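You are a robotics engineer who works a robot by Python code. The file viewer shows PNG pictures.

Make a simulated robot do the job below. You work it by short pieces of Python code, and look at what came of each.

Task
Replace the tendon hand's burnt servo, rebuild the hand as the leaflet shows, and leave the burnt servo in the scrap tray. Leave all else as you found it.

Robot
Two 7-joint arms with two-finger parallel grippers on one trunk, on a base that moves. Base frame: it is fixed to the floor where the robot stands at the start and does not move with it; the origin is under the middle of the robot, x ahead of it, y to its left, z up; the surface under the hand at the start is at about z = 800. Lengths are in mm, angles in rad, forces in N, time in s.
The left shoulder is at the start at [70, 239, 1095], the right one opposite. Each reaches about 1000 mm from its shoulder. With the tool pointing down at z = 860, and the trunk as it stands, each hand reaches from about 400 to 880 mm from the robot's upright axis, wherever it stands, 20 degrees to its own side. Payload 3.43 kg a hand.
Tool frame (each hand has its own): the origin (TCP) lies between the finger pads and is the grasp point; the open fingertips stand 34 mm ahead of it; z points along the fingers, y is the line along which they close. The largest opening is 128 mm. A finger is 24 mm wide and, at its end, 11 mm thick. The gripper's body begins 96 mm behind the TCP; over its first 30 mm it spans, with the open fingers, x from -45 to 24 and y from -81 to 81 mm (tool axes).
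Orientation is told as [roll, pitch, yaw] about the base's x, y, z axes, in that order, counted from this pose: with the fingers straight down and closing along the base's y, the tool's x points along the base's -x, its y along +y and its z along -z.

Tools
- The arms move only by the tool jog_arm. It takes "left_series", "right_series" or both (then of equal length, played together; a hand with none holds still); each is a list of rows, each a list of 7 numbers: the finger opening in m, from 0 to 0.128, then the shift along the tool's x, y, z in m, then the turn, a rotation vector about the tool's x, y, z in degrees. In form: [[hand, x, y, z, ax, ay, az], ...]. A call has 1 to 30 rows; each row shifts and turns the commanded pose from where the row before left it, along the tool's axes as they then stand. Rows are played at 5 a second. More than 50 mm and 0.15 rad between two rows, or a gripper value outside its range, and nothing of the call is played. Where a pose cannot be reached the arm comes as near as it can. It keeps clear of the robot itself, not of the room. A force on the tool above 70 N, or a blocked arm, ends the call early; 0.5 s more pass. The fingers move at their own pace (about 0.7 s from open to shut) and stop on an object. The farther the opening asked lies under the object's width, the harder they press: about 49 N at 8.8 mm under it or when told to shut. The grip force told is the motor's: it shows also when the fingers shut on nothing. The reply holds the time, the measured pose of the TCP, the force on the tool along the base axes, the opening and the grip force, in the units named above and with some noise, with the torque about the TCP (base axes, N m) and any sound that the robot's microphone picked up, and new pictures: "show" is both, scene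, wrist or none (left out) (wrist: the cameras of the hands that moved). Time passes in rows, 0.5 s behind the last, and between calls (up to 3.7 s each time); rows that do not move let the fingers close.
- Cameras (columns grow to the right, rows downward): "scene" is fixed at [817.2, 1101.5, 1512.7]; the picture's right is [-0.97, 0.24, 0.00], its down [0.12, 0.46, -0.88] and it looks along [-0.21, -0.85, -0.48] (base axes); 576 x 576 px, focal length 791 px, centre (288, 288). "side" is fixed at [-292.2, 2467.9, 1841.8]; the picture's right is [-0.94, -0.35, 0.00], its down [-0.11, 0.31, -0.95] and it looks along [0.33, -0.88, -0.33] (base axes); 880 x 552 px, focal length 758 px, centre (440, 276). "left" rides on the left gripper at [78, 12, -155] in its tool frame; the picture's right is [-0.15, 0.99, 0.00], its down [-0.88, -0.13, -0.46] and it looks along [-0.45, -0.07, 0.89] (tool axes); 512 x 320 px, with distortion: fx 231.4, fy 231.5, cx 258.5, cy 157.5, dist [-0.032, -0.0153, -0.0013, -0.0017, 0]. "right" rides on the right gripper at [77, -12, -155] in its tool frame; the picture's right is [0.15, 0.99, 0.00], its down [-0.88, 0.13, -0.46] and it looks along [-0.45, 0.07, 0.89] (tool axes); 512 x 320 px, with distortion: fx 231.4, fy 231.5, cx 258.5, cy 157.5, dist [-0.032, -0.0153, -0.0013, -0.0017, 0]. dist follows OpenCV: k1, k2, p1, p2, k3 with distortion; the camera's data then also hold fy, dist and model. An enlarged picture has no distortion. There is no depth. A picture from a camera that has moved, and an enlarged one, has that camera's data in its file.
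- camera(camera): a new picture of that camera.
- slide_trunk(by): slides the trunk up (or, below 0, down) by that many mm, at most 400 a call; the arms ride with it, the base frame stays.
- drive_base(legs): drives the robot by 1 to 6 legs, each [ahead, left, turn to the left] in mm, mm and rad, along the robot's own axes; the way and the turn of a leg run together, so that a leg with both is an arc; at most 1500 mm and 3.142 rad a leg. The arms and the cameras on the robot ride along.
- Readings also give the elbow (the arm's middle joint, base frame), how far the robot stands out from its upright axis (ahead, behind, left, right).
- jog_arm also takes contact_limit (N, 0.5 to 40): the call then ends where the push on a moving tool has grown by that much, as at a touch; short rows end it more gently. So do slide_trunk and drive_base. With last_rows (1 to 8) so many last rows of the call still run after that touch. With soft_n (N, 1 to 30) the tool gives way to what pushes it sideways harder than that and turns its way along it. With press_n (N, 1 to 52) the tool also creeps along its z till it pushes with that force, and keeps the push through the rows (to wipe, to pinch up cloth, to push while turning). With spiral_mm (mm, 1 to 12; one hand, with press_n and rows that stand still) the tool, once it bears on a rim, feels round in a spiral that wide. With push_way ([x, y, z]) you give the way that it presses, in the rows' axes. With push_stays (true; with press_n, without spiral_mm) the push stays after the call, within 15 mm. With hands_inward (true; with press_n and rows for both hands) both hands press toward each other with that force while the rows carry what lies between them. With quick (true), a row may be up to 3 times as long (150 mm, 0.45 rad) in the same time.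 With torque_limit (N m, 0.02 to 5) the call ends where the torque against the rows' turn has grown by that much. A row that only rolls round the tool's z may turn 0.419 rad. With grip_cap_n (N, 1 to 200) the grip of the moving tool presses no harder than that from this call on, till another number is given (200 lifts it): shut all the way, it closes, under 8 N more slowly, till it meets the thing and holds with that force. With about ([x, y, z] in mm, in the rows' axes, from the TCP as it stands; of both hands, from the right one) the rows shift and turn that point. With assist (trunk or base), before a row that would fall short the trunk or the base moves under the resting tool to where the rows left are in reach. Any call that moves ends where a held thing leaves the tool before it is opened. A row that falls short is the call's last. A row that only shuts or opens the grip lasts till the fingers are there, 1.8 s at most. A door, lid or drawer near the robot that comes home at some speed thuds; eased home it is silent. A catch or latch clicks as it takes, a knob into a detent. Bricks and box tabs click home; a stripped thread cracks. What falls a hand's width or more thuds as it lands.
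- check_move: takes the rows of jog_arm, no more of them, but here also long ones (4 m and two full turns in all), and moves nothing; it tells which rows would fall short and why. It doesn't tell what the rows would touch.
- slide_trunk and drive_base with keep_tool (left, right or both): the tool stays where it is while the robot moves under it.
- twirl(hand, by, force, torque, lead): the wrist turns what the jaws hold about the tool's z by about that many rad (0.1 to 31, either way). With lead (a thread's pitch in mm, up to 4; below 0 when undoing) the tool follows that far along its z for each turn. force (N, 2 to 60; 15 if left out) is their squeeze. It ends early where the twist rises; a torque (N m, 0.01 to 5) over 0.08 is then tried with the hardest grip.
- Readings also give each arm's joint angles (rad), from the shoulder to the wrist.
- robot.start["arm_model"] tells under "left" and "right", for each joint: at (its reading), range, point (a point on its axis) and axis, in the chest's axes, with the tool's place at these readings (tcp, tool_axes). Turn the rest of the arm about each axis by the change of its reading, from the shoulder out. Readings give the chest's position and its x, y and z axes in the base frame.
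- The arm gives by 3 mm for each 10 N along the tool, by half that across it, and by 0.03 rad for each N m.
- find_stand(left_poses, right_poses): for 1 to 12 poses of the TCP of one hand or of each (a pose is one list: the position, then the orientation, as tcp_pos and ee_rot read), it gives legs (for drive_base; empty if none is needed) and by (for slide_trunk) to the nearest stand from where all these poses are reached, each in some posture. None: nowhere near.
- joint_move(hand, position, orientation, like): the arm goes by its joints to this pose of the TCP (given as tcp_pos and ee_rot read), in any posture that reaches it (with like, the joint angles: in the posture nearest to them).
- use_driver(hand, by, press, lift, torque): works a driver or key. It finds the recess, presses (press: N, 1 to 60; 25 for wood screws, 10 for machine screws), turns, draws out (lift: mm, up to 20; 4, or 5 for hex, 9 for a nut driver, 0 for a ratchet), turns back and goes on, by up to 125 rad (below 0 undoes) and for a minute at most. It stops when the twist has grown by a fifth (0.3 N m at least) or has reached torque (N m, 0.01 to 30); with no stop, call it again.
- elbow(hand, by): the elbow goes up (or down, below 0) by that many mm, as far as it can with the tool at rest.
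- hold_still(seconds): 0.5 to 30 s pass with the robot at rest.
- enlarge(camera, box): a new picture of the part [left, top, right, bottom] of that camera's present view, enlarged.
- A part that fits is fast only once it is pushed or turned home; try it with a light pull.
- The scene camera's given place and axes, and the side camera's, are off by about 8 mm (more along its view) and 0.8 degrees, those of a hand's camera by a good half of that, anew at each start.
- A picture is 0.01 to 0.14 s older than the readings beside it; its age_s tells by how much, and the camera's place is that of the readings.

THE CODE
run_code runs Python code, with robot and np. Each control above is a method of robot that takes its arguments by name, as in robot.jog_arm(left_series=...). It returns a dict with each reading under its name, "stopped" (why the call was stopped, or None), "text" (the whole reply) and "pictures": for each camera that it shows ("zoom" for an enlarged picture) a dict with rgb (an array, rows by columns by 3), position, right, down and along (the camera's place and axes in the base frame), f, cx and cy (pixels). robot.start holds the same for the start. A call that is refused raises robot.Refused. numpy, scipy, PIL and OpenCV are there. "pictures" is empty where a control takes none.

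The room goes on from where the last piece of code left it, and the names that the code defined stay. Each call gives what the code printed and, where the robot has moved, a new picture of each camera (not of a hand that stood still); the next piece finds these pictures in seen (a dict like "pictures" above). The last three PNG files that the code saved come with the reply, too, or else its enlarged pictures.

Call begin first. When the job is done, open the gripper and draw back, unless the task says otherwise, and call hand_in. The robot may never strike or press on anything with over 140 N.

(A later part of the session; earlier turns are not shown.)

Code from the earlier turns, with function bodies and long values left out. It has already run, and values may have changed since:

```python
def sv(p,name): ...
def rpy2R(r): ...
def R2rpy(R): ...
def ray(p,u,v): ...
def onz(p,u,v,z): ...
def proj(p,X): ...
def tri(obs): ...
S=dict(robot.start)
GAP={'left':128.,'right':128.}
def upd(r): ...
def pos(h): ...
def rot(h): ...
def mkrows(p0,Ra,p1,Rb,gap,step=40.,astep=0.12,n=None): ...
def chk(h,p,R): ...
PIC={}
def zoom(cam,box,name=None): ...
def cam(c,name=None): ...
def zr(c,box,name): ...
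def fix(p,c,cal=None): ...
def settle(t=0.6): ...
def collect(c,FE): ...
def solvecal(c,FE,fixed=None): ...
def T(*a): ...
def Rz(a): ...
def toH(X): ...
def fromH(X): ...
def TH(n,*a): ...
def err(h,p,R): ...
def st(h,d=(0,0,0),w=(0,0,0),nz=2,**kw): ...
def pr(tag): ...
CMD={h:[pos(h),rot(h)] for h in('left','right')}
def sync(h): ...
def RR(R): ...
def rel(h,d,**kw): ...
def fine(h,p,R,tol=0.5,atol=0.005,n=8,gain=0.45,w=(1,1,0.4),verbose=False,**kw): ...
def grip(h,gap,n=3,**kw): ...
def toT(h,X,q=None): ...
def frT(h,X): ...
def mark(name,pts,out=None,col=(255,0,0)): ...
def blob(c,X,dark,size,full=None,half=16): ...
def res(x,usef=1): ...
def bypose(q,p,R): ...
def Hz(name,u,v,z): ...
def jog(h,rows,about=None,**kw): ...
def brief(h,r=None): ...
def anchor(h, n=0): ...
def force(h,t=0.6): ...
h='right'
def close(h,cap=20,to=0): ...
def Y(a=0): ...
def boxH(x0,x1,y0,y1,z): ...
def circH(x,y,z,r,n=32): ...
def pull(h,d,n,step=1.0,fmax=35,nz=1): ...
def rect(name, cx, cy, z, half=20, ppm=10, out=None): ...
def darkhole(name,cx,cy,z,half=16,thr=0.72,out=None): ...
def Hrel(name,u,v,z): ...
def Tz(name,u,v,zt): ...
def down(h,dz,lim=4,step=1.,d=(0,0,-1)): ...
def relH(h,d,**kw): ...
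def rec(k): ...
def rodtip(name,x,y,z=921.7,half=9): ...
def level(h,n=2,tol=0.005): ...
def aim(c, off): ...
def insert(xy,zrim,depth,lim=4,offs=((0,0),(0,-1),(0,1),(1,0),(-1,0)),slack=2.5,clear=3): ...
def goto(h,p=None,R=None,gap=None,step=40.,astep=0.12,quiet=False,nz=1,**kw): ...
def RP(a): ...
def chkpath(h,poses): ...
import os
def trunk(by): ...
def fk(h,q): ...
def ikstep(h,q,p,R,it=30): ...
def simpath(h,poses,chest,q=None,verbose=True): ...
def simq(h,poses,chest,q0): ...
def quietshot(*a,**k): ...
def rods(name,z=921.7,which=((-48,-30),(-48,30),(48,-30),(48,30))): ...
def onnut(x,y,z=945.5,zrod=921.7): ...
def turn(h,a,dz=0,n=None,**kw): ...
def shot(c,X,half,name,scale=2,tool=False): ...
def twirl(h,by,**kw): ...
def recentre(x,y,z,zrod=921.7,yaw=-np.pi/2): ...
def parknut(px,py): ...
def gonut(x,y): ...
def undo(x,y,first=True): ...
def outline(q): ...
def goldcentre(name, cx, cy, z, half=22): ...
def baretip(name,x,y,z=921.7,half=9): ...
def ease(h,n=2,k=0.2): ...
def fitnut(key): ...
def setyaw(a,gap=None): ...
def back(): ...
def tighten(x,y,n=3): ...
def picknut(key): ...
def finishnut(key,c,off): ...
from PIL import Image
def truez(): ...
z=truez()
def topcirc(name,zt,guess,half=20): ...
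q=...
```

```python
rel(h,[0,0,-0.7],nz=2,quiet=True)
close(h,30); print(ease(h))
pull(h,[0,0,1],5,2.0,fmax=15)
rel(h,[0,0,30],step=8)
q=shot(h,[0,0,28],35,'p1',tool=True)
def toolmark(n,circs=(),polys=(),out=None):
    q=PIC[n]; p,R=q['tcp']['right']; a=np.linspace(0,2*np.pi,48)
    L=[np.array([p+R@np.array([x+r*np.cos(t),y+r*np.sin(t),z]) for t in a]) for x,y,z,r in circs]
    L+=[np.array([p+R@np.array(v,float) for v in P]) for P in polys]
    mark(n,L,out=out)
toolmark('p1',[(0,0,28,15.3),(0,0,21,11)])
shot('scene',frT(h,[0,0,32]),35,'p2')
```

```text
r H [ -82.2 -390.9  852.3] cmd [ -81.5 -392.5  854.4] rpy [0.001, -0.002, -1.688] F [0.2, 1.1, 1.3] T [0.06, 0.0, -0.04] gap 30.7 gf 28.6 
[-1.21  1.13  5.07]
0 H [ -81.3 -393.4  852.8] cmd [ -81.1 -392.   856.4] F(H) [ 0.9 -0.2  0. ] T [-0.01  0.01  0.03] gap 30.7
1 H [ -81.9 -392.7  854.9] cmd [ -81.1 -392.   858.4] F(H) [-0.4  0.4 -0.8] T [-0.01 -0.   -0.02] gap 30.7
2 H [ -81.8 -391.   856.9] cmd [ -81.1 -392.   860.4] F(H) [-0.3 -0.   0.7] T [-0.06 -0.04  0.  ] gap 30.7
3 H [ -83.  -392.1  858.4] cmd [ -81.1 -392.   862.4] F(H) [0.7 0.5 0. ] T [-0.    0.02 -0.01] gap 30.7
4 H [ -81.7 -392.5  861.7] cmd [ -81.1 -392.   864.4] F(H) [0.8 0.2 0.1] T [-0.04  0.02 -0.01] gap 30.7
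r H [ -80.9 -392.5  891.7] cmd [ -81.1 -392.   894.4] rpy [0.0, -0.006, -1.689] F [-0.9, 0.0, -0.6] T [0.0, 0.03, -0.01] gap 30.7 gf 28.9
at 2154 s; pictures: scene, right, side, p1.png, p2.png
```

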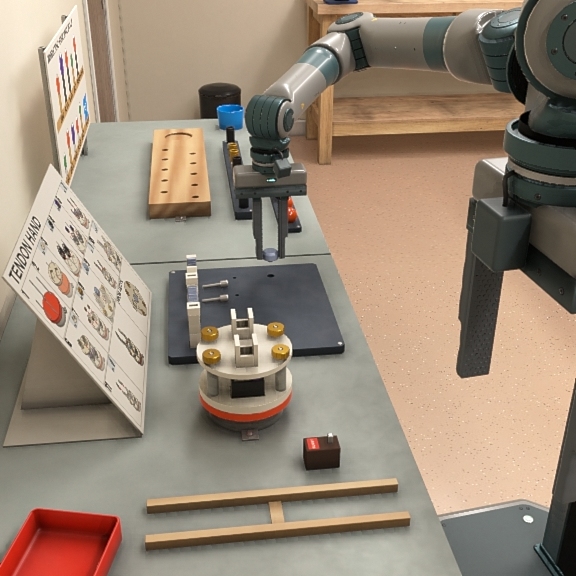

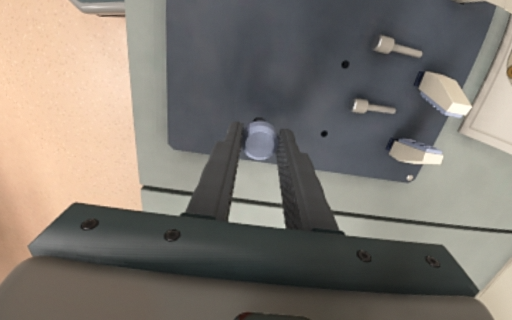

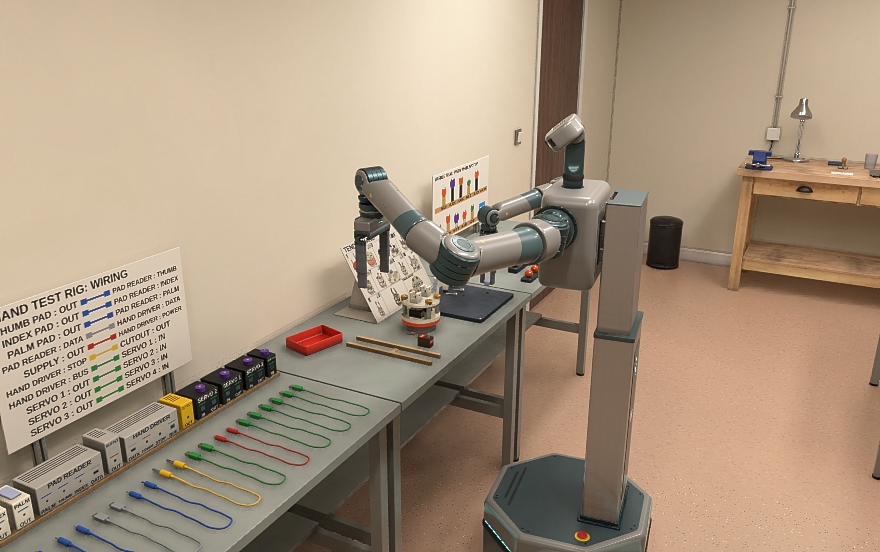

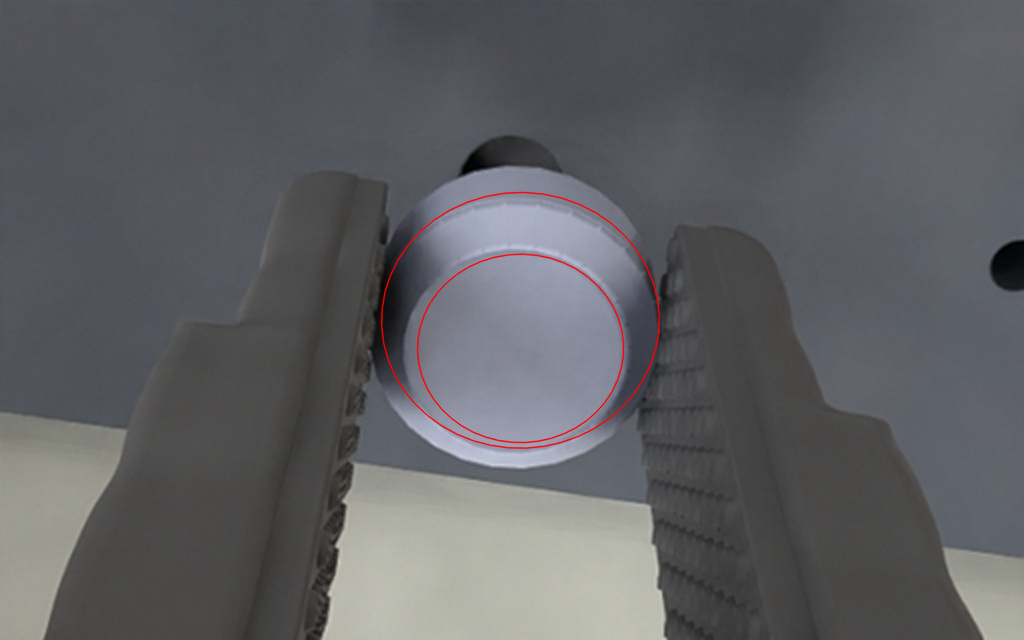

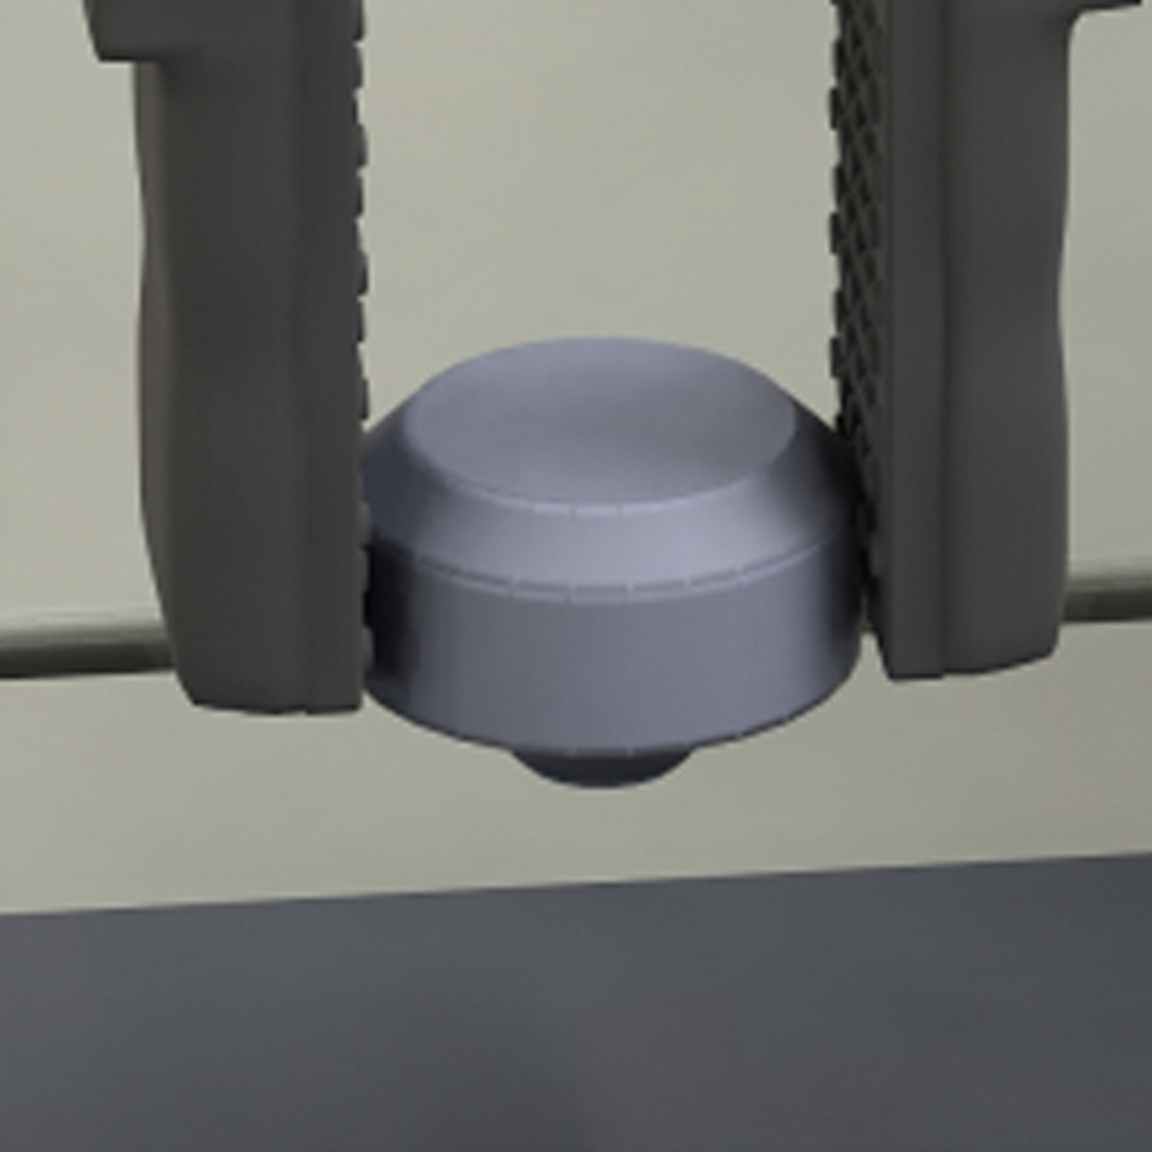

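```python
goto(h,fromH([-81,-392,1010]),quiet=True)
goto(h,fromH([0,0,1010]),Y(-np.pi/2),quiet=True,nz=2)
goto(h,fromH([0,0,992]),step=8,nz=2); print(level(h))
shot(h,fromH([0,0,921.7]),48,'p1'); o=rods('p1'); print(o)
print(rods('ref_palm50'), toH(PIC['ref_palm50']['tcp']['right'][0]))
```

```text
r H [ -1.2  -1.5 988.2] cmd [ -0.   0. 992.] rpy [-0.003, -0.003, -1.686] F [0.6, -0.1, 0.6] T [-0.01, -0.01, -0.02] gap 30.7 gf 28.6 
[ 0. -0. -0.]
rod -48 -30 [2.35 2.35] 169
rod -48 30 [2.75 2.25] 208
rod 48 30 [2.75 1.85] 107
[2.75 2.25]
rod -48 -30 [2.65 3.85] 182
rod -48 30 [3.05 3.55] 208
rod 48 30 [2.45 2.95] 110
[2.65 3.55] [  2.45   2.35 994.5 ]
at 2160 s; pictures: scene, right, side, p1.png
```

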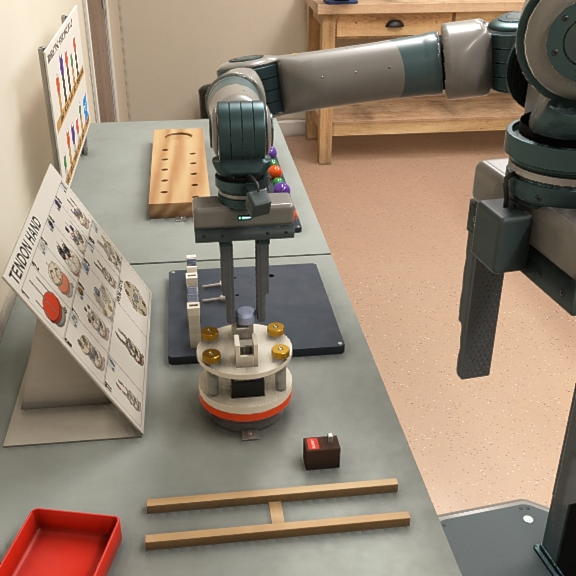

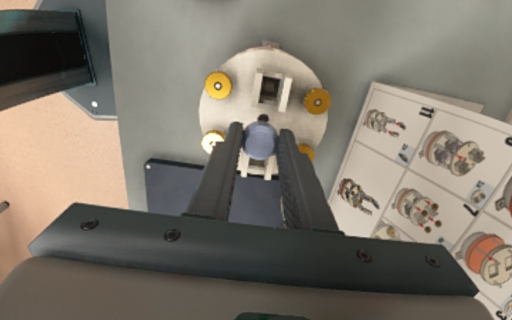

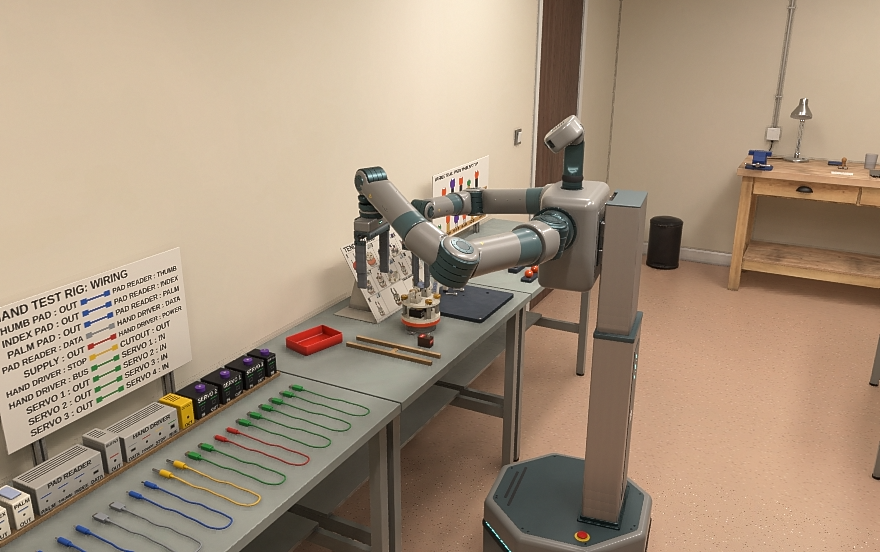

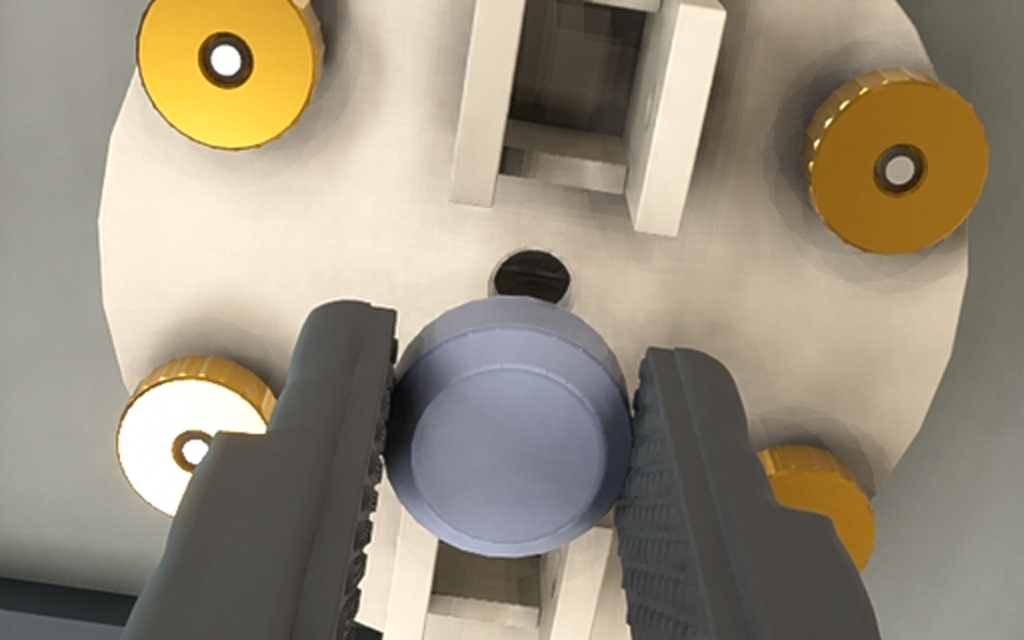

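```python
goto(h,fromH([3.0,2.6,992]),nz=2,quiet=True)
goto(h,fromH([3.0,2.6,959]),step=5,contact_limit=4,nz=2)
q=shot(h,fromH([0,0,921.7]),52,'p1'); o=rods('p1'); print(o,toH(q['true']))
print('ref',rods('ref_palm'), toH(PIC['ref_palm']['tcp']['right'][0]))
```

```text
r H [  3.    1.3 955. ] cmd [  3.    2.6 959. ] rpy [-0.003, -0.003, -1.686] F [-0.4, 0.1, 0.5] T [0.03, -0.02, 0.01] gap 30.7 gf 28.7 
rod -48 -30 [0.85 2.05] 180
rod -48 30 [1.15 2.25] 207
rod 48 30 [1.35 1.85] 107
[1.15 2.05] [  2.51   1.04 955.4 ]
rod -48 -30 [1.95 2.65] 182
rod -48 30 [2.35 2.65] 208
rod 48 30 [2.25 2.05] 109
ref [2.25 2.65] [  2.45   2.35 944.5 ]
at 2163 s; pictures: scene, right, side, p1.png
```

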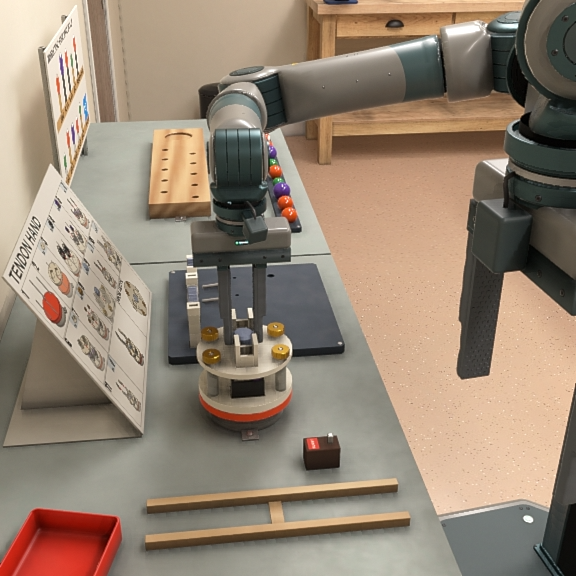

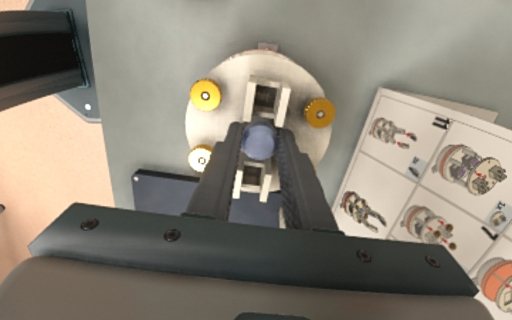

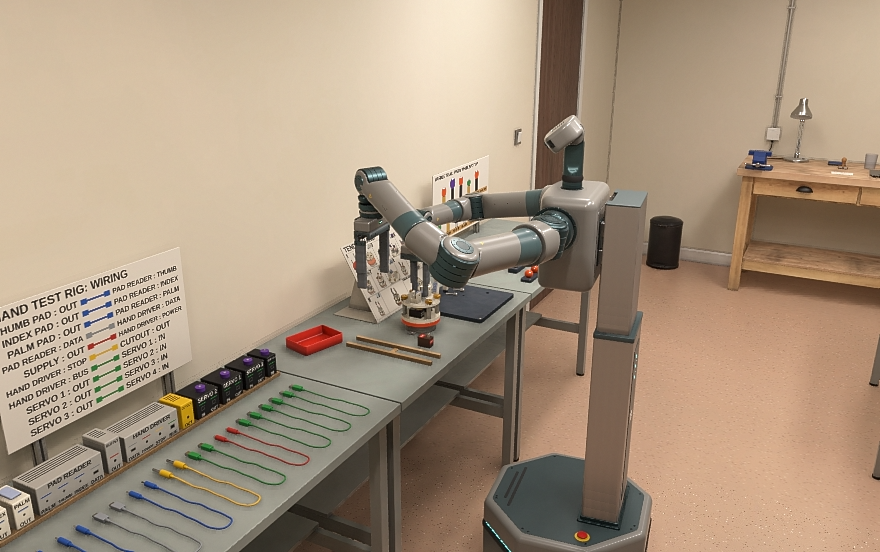

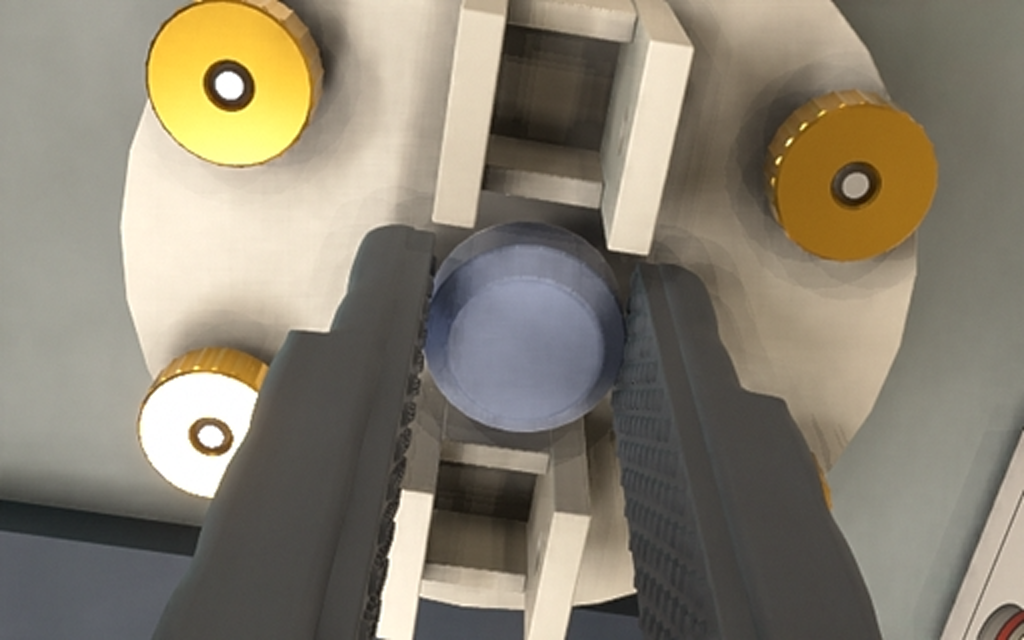

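```python
goto(h,fromH([1.5,2.2,959]),nz=2,quiet=True)
q=quietshot(h,fromH([0,0,921.7]),52,'p1'); o=rods('p1'); print(o,toH(q['true']))
down(h,15,lim=4)
print(force(h))
```

```text
rod -48 -30 [0.75 1.25] 178
rod -48 30 [0.95 1.45] 206
rod 48 30 [1.35 1.05] 111
[0.95 1.25] [  2.25   1.26 955.92]
TOUCH
r H [  2.2   1.8 949.5] cmd [  1.5   2.2 949.5] rpy [-0.001, -0.003, -1.686] F [1.8, -0.5, 0.4] T [-0.03, -0.04, -0.02] gap 30.7 gf 28.5 STOPPED
[ 0.55 -0.72 -0.02]
at 2167 s; pictures: scene, right, side, 1486_zoom.png
```

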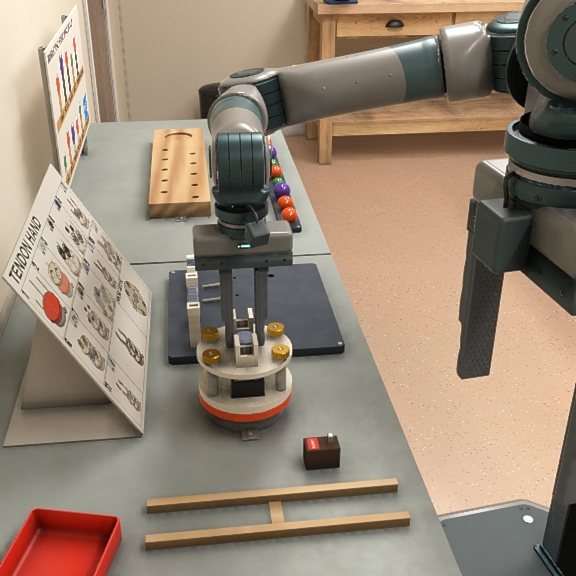

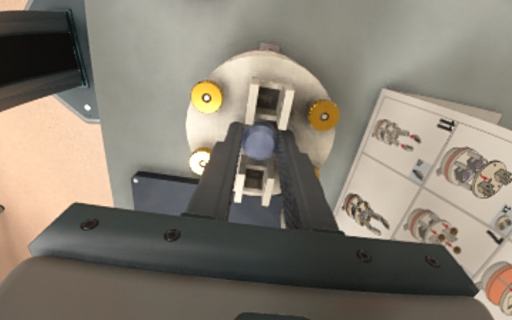

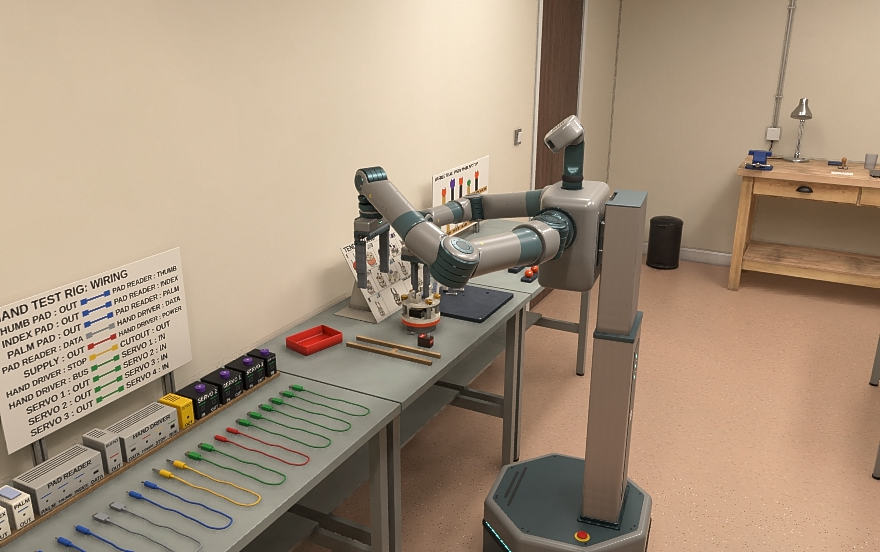

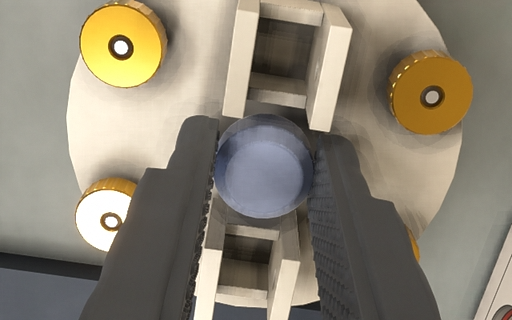

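```python
q=quietshot(h,fromH([0,0,921.7]),52,'p1'); o=rods('p1'); print(o,toH(q['true']),toH(CMD[h][0])[:2]-o)
pull(h,[0,0,-1],8,1.0,fmax=7,nz=2)
```

```text
rod -48 -30 [1.55 1.95] 174
rod -48 30 [1.85 1.85] 206
rod 48 30 [1.85 1.45] 110
[1.85 1.85] [  2.1    1.07 950.26] [-0.35  0.35]
0 H [  2.    1.8 949.6] cmd [  1.5   2.2 948.5] F(H) [ 0.3 -0.6  2.3] T [-0.    0.01 -0.01] gap 30.7
1 H [  2.2   1.8 949.3] cmd [  1.5   2.2 947.5] F(H) [ 1.2 -1.   4.5] T [ 0.    0.   -0.01] gap 30.7
2 H [  1.4   1.1 946.6] cmd [  1.5   2.2 946.5] F(H) [ 3.  -0.9  0.8] T [ 0.01 -0.14  0.04] gap 30.7
3 H [  1.9   2.9 945.7] cmd [  1.5   2.2 945.5] F(H) [3.5 0.  1.1] T [-0.01 -0.15 -0.02] gap 30.7
4 H [  2.1   1.3 946.1] cmd [  1.5   2.2 944.5] F(H) [ 3.  -1.   2.2] T [-0.06 -0.12  0.02] gap 30.7
5 H [  1.5   1.6 943. ] cmd [  1.5   2.2 943.5] F(H) [ 1.6 -0.4  1.8] T [-0.05 -0.04  0.01] gap 30.7
  extra {'heard': 'snap'}
6 H [  1.8   1.6 943. ] cmd [  1.5   2.2 942.5] F(H) [ 2.  -1.   3.6] T [-0.07 -0.05  0.01] gap 30.7
7 H [  1.8   1.5 943. ] cmd [  1.5   2.2 941.5] F(H) [ 2.8 -1.4  5.6] T [-0.07 -0.05 -0.04] gap 30.7
at 2172 s; pictures: scene, right, side, 1491_zoom.png
```

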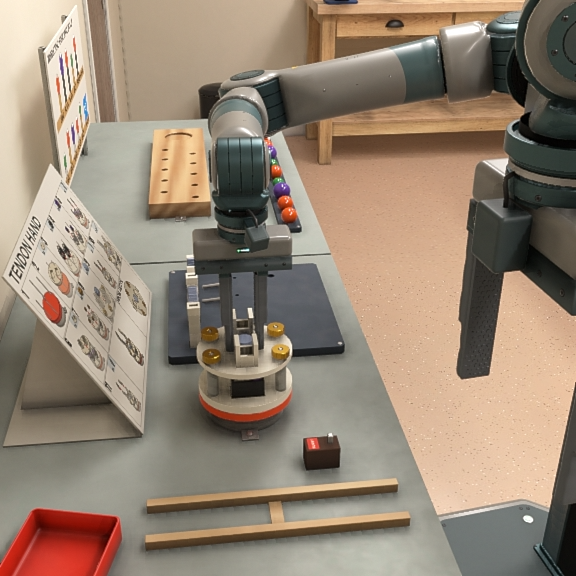

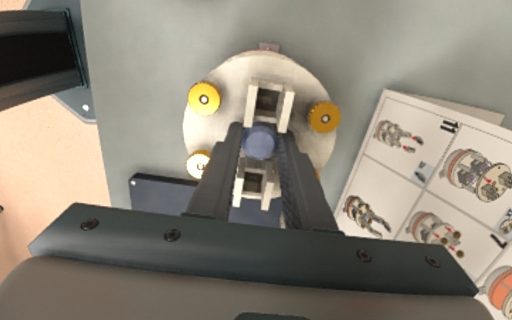

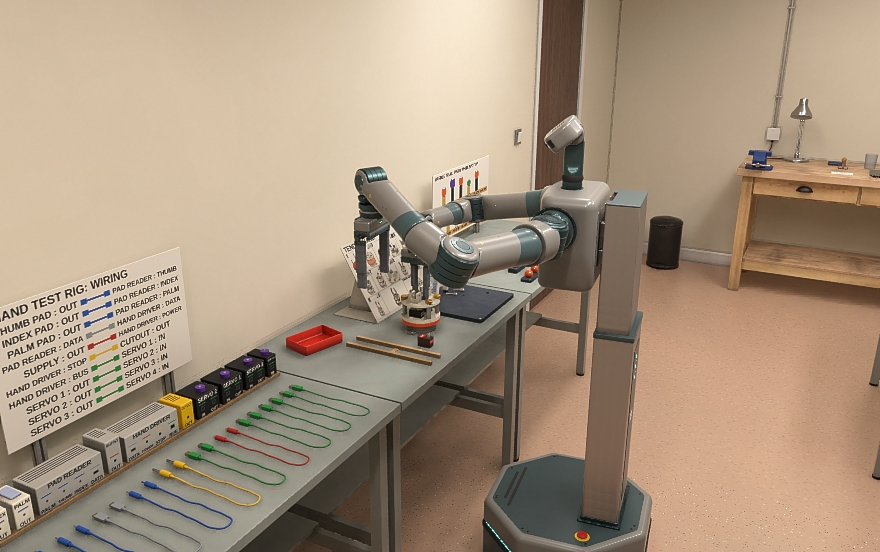

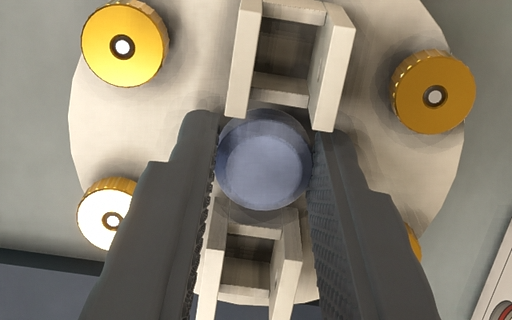

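```python
pull(h,[0,0,-1],2,1.0,fmax=12,nz=2)
rel(h,[0,0,3.2],nz=2); print(ease(h))
grip(h,42,4)
rel(h,[0,0,60],step=8)
shot(h,fromH([0,0,915]),45,'p1')
shot('scene',fromH([0,0,915]),45,'p2')
Image.fromarray(PIC['ref_linkR']['rgb']).save('r1.png')
```

```text
0 H [  1.8   1.5 943. ] cmd [  1.5   2.2 940.5] F(H) [ 2.9 -1.1  6.7] T [-0.12 -0.03  0.01] gap 30.7
1 H [  1.8   1.5 943. ] cmd [  1.5   2.2 939.5] F(H) [ 3.6 -1.2  8.8] T [-0.12  0.02  0.02] gap 30.7
r H [  1.8   1.5 943. ] cmd [  1.5   2.2 942.7] rpy [0.004, -0.003, -1.688] F [3.1, -0.9, 1.5] T [-0.05, -0.02, 0.05] gap 30.7 gf 28.9 
[ 1.11 -0.84  2.93]
r H [  2.3   1.5 943.6] cmd [  2.4   1.7 942.7] rpy [-0.002, -0.003, -1.687] F [-0.2, -0.2, 0.1] T [0.0, 0.01, 0.03] gap 41.8 gf 0.0 
r H [   0.9    1.  1002.3] cmd [   2.4    1.7 1002.7] rpy [-0.002, -0.003, -1.687] F [-0.1, 0.4, -0.1] T [0.03, 0.0, -0.03] gap 41.8 gf 0.1
at 2181 s; pictures: scene, right, side, p1.png, p2.png, r1.png
```

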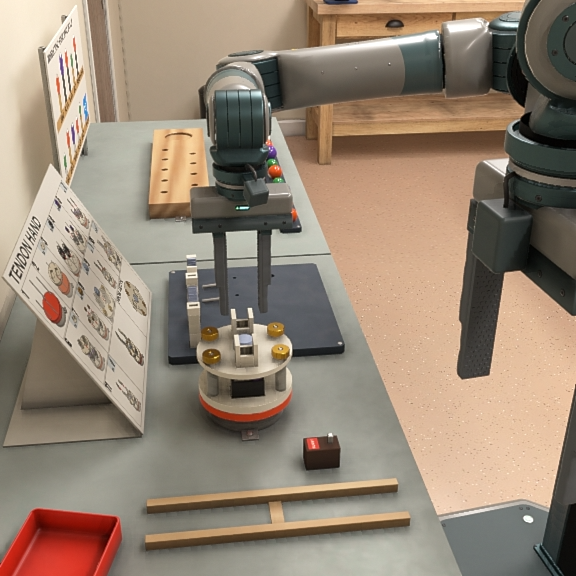

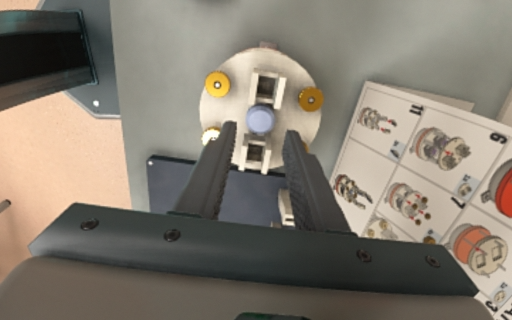

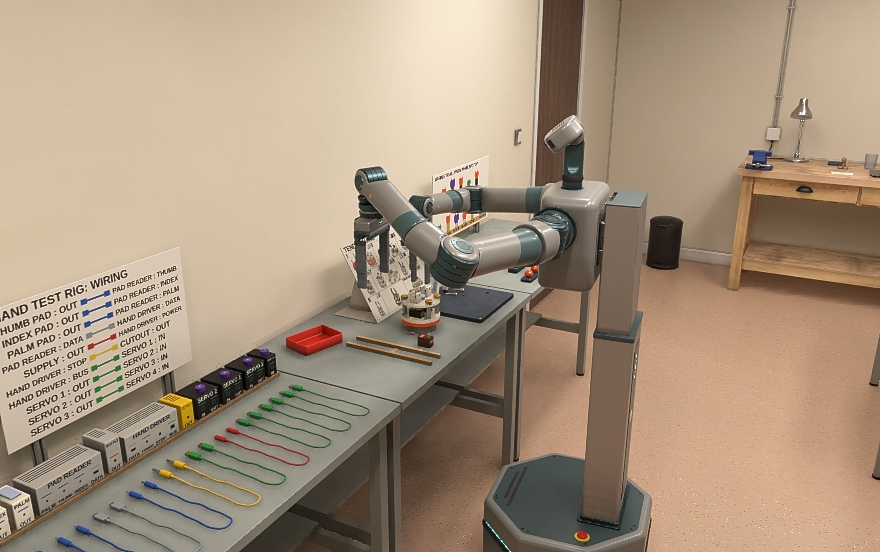

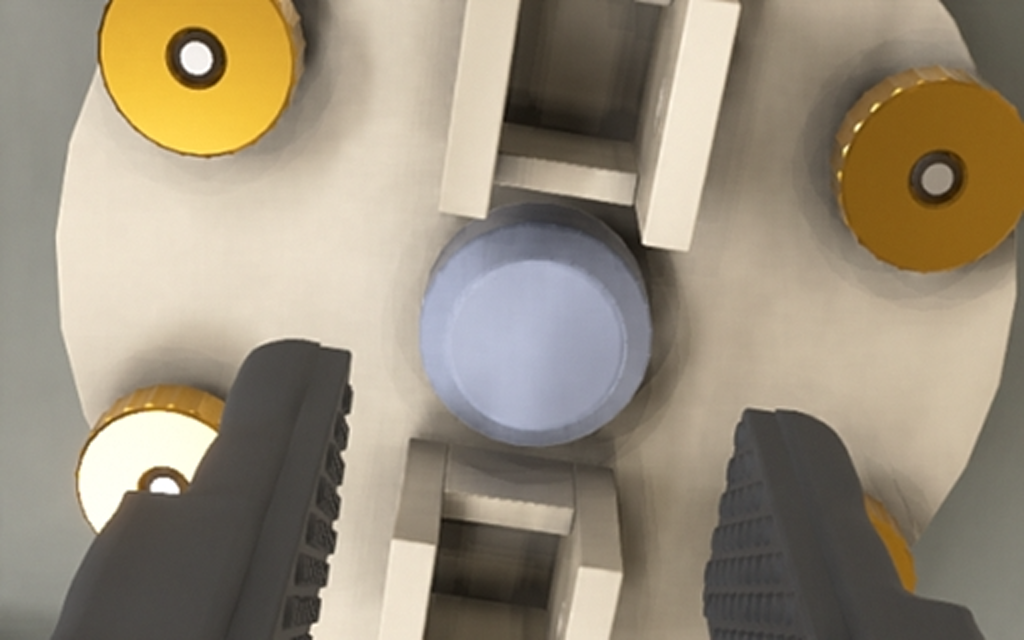

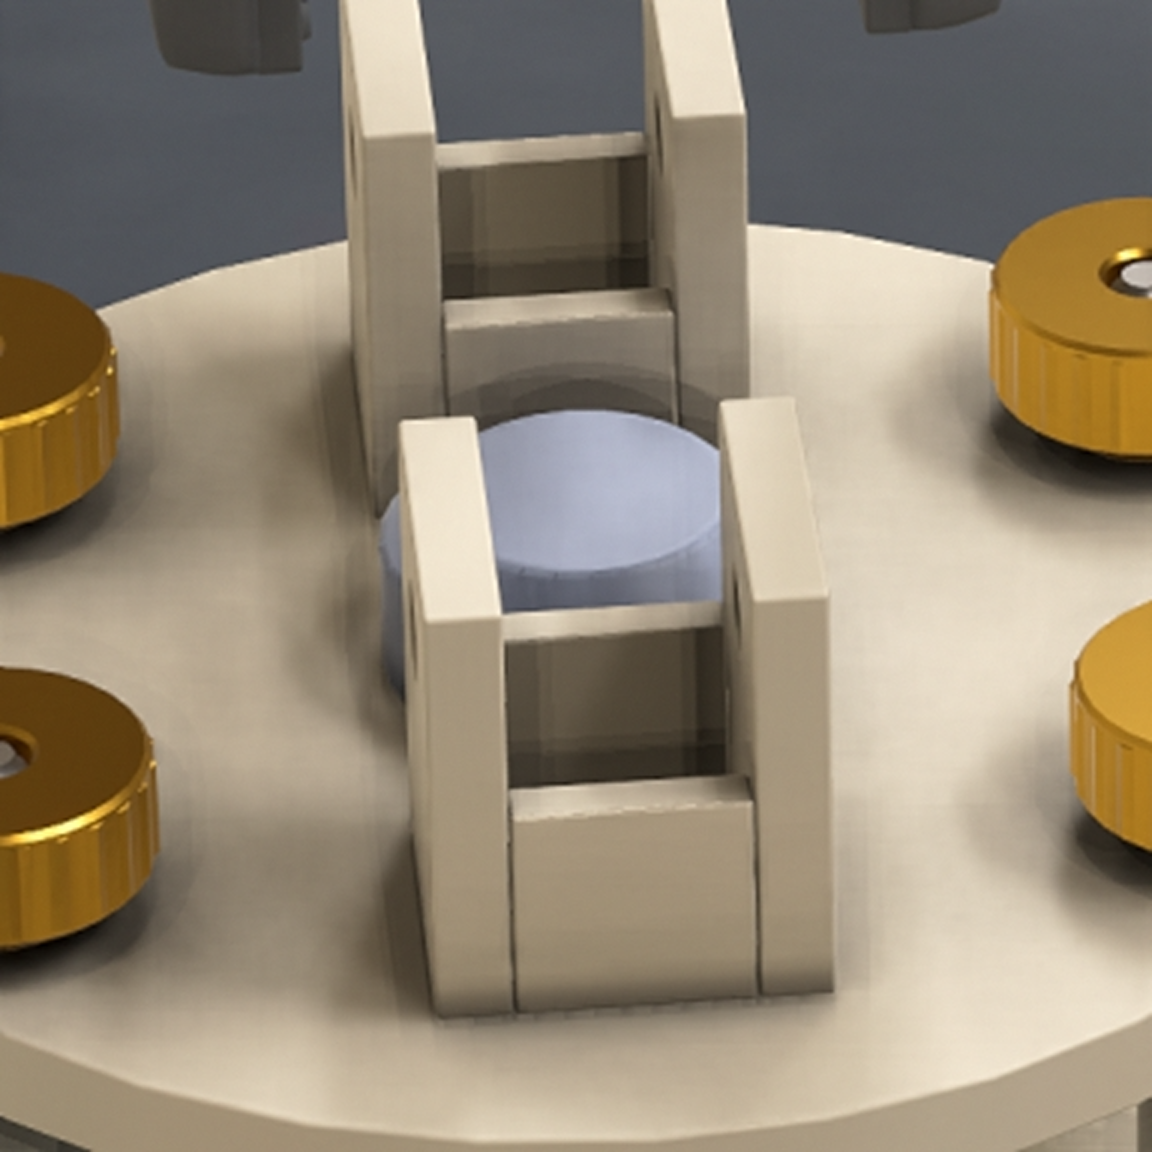

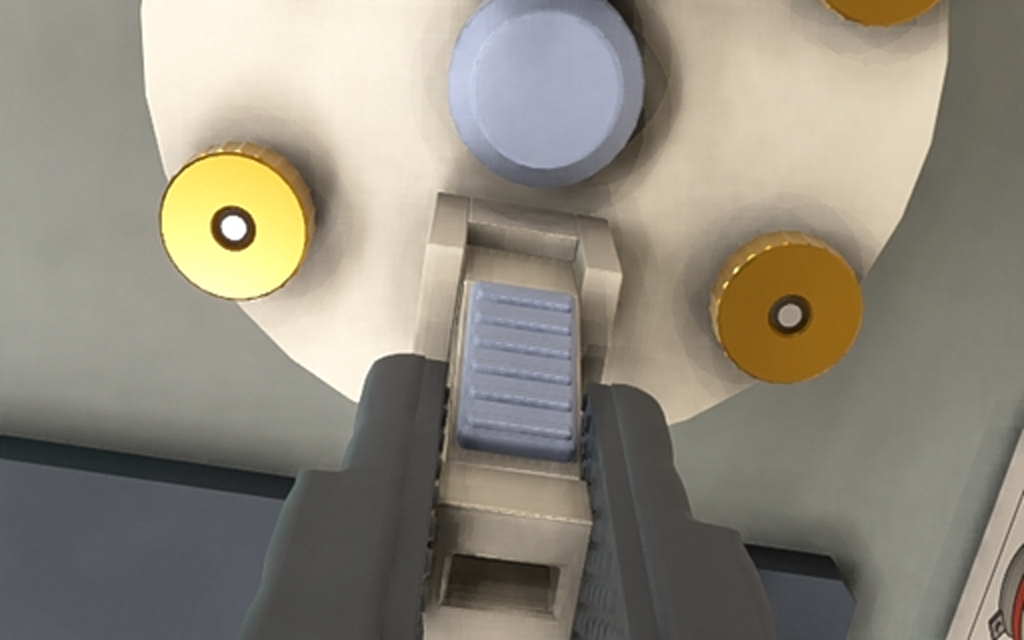

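```python
GAP[h]=36
goto(h,fromH([0,-20,1010]),quiet=True)
goto(h,fromH([70,-253,1010]),Y(-np.pi/2),quiet=True)
goto(h,fromH([70,-253,945]),step=15,nz=2); print(level(h))
q=shot(h,fromH([70,-253,870]),50,'p1'); print(toH(q['true']))
Image.fromarray(PIC['ref_linkR_mat']['rgb']).save('r1.png')
Image.fromarray(PIC['ref_linkR40']['rgb']).save('r2.png')
```

```text
r H [  71.3 -253.5  946.4] cmd [  70. -253.  945.] rpy [-0.004, -0.004, -1.687] F [0.5, -1.0, -0.6] T [-0.03, 0.03, 0.02] gap 35.4 gf 0.0 
[ 0. -0.  0.]
[  70.82 -253.27  946.7 ]
at 2186 s; pictures: scene, right, side, p1.png, r1.png, r2.png
```

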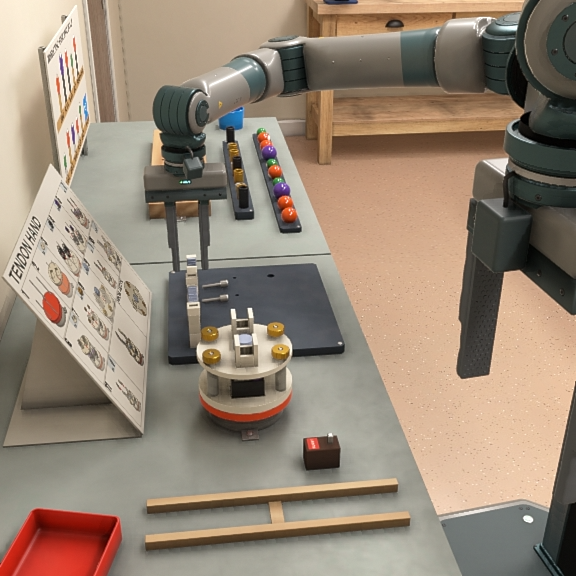

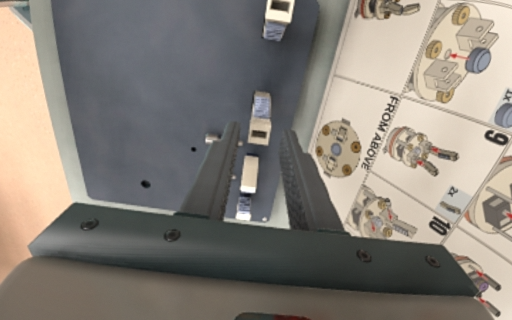

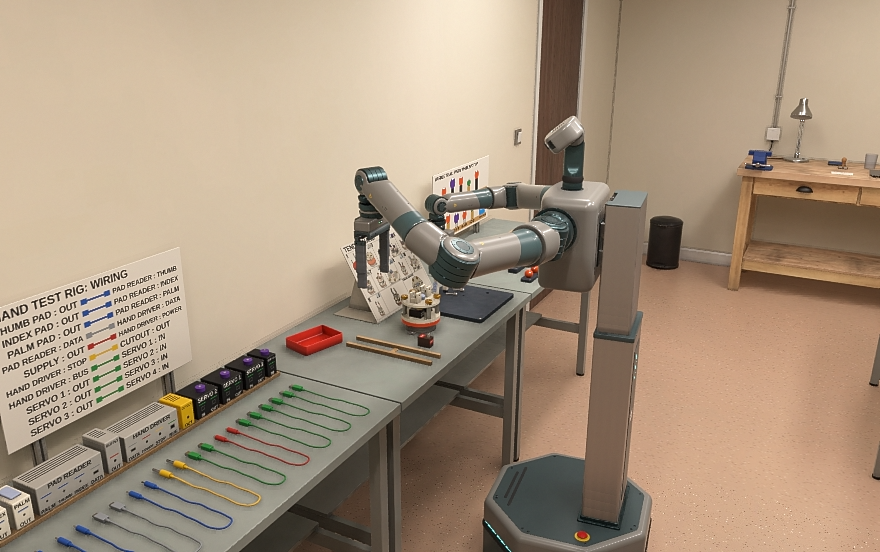

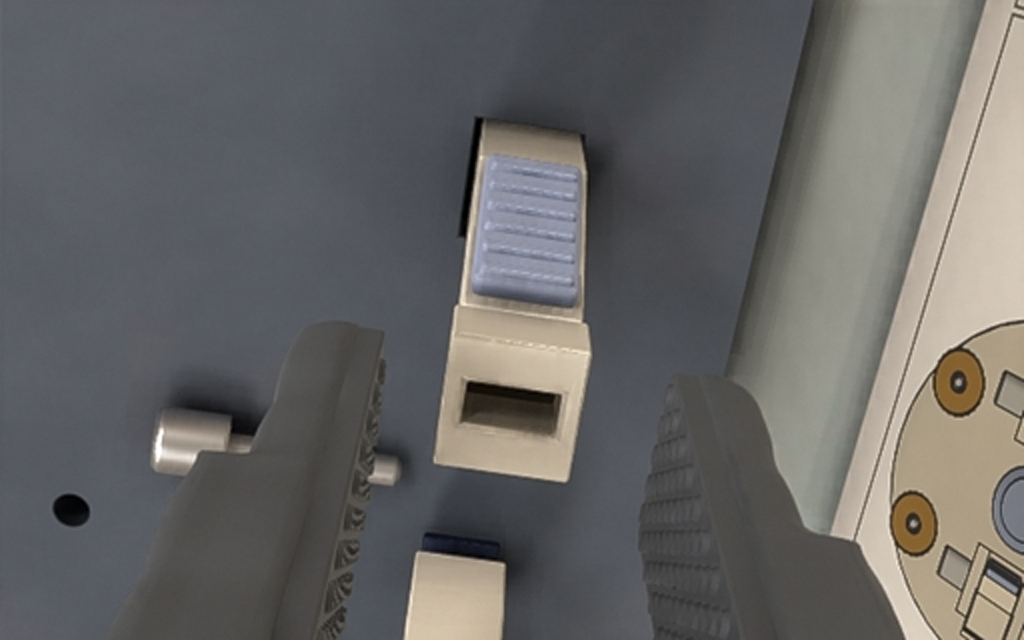

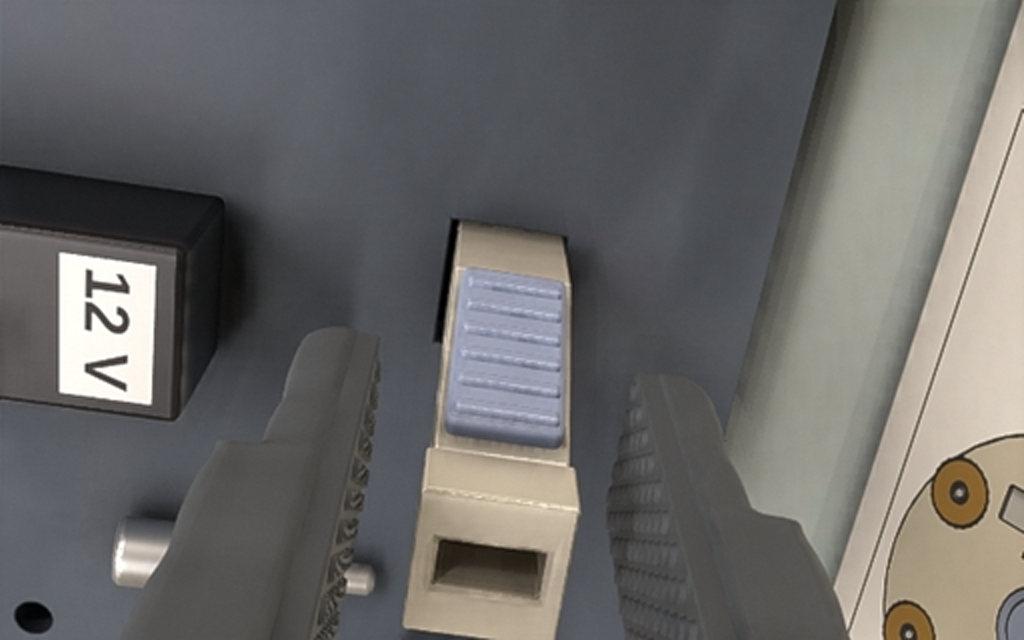

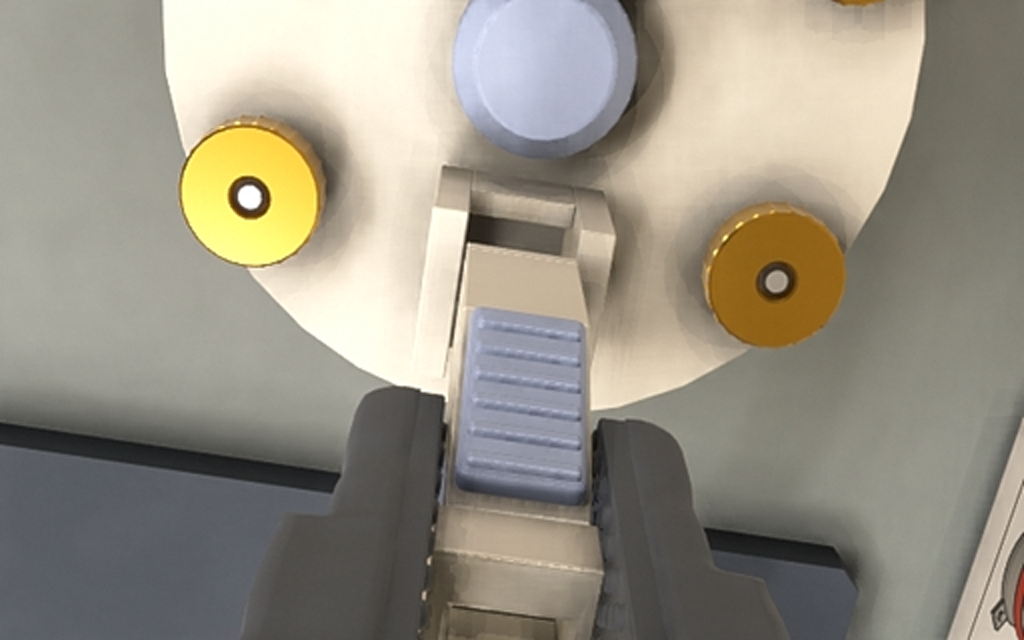

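```python
P=[Hz('p1',u,v,895.7) for u,v in [(449,334),(591,352),(568,481),(434,463)]]
print(np.round(P,1),np.mean(P,0))
print([Hz('p1',u,v,815.4).round(1) for u,v in [(476,117),(586,133),(459,237),(484,119)]])
# reference in grip
for n,pts in [('ref_linkR',[(440,504),(590,524)]),('ref_linkR40',[(436,553),(602,574)])]:
    print(n,[Tz(n,u,v,-4).round(1) for u,v in pts])
print([Tz('ref_linkR40',u,v,87).round(1) for u,v in [(469,243),(574,257)]])
print(rods('ref_linkR',which=((-48,-30),(48,-30))),toH(PIC['ref_linkR']['tcp']['right'][0]))
shot('scene',fromH([70,-210,860]),70,'p2')
```

```text
[[  59.2 -246.2  895.7]
 [  79.1 -245.7  895.7]
 [  79.2 -265.6  895.7]
 [  59.7 -265.8  895.7]] [  69.28 -255.84  895.7 ]
[array([  59. , -232.7,  815.4]), array([  79.2, -232.5,  815.4]), array([  59. , -255. ,  815.4]), array([  60.5, -232.8,  815.4])]
ref_linkR [array([ 7.1, -9.6, -4. ]), array([ 7.2,  8.9, -4. ])]
ref_linkR40 [array([ 6.9, -9.6, -4. ]), array([ 7.2,  9. , -4. ])]
[array([19.5, -9.9, 87. ]), array([19.9,  7.2, 87. ])]
rod -48 -30 [1.25 3.25] 203
rod 48 -30 [1.25 2.65] 103
[1.25 2.95] [  2.3 -42.6 996. ]
at 2186 s; pictures: p2.png
```

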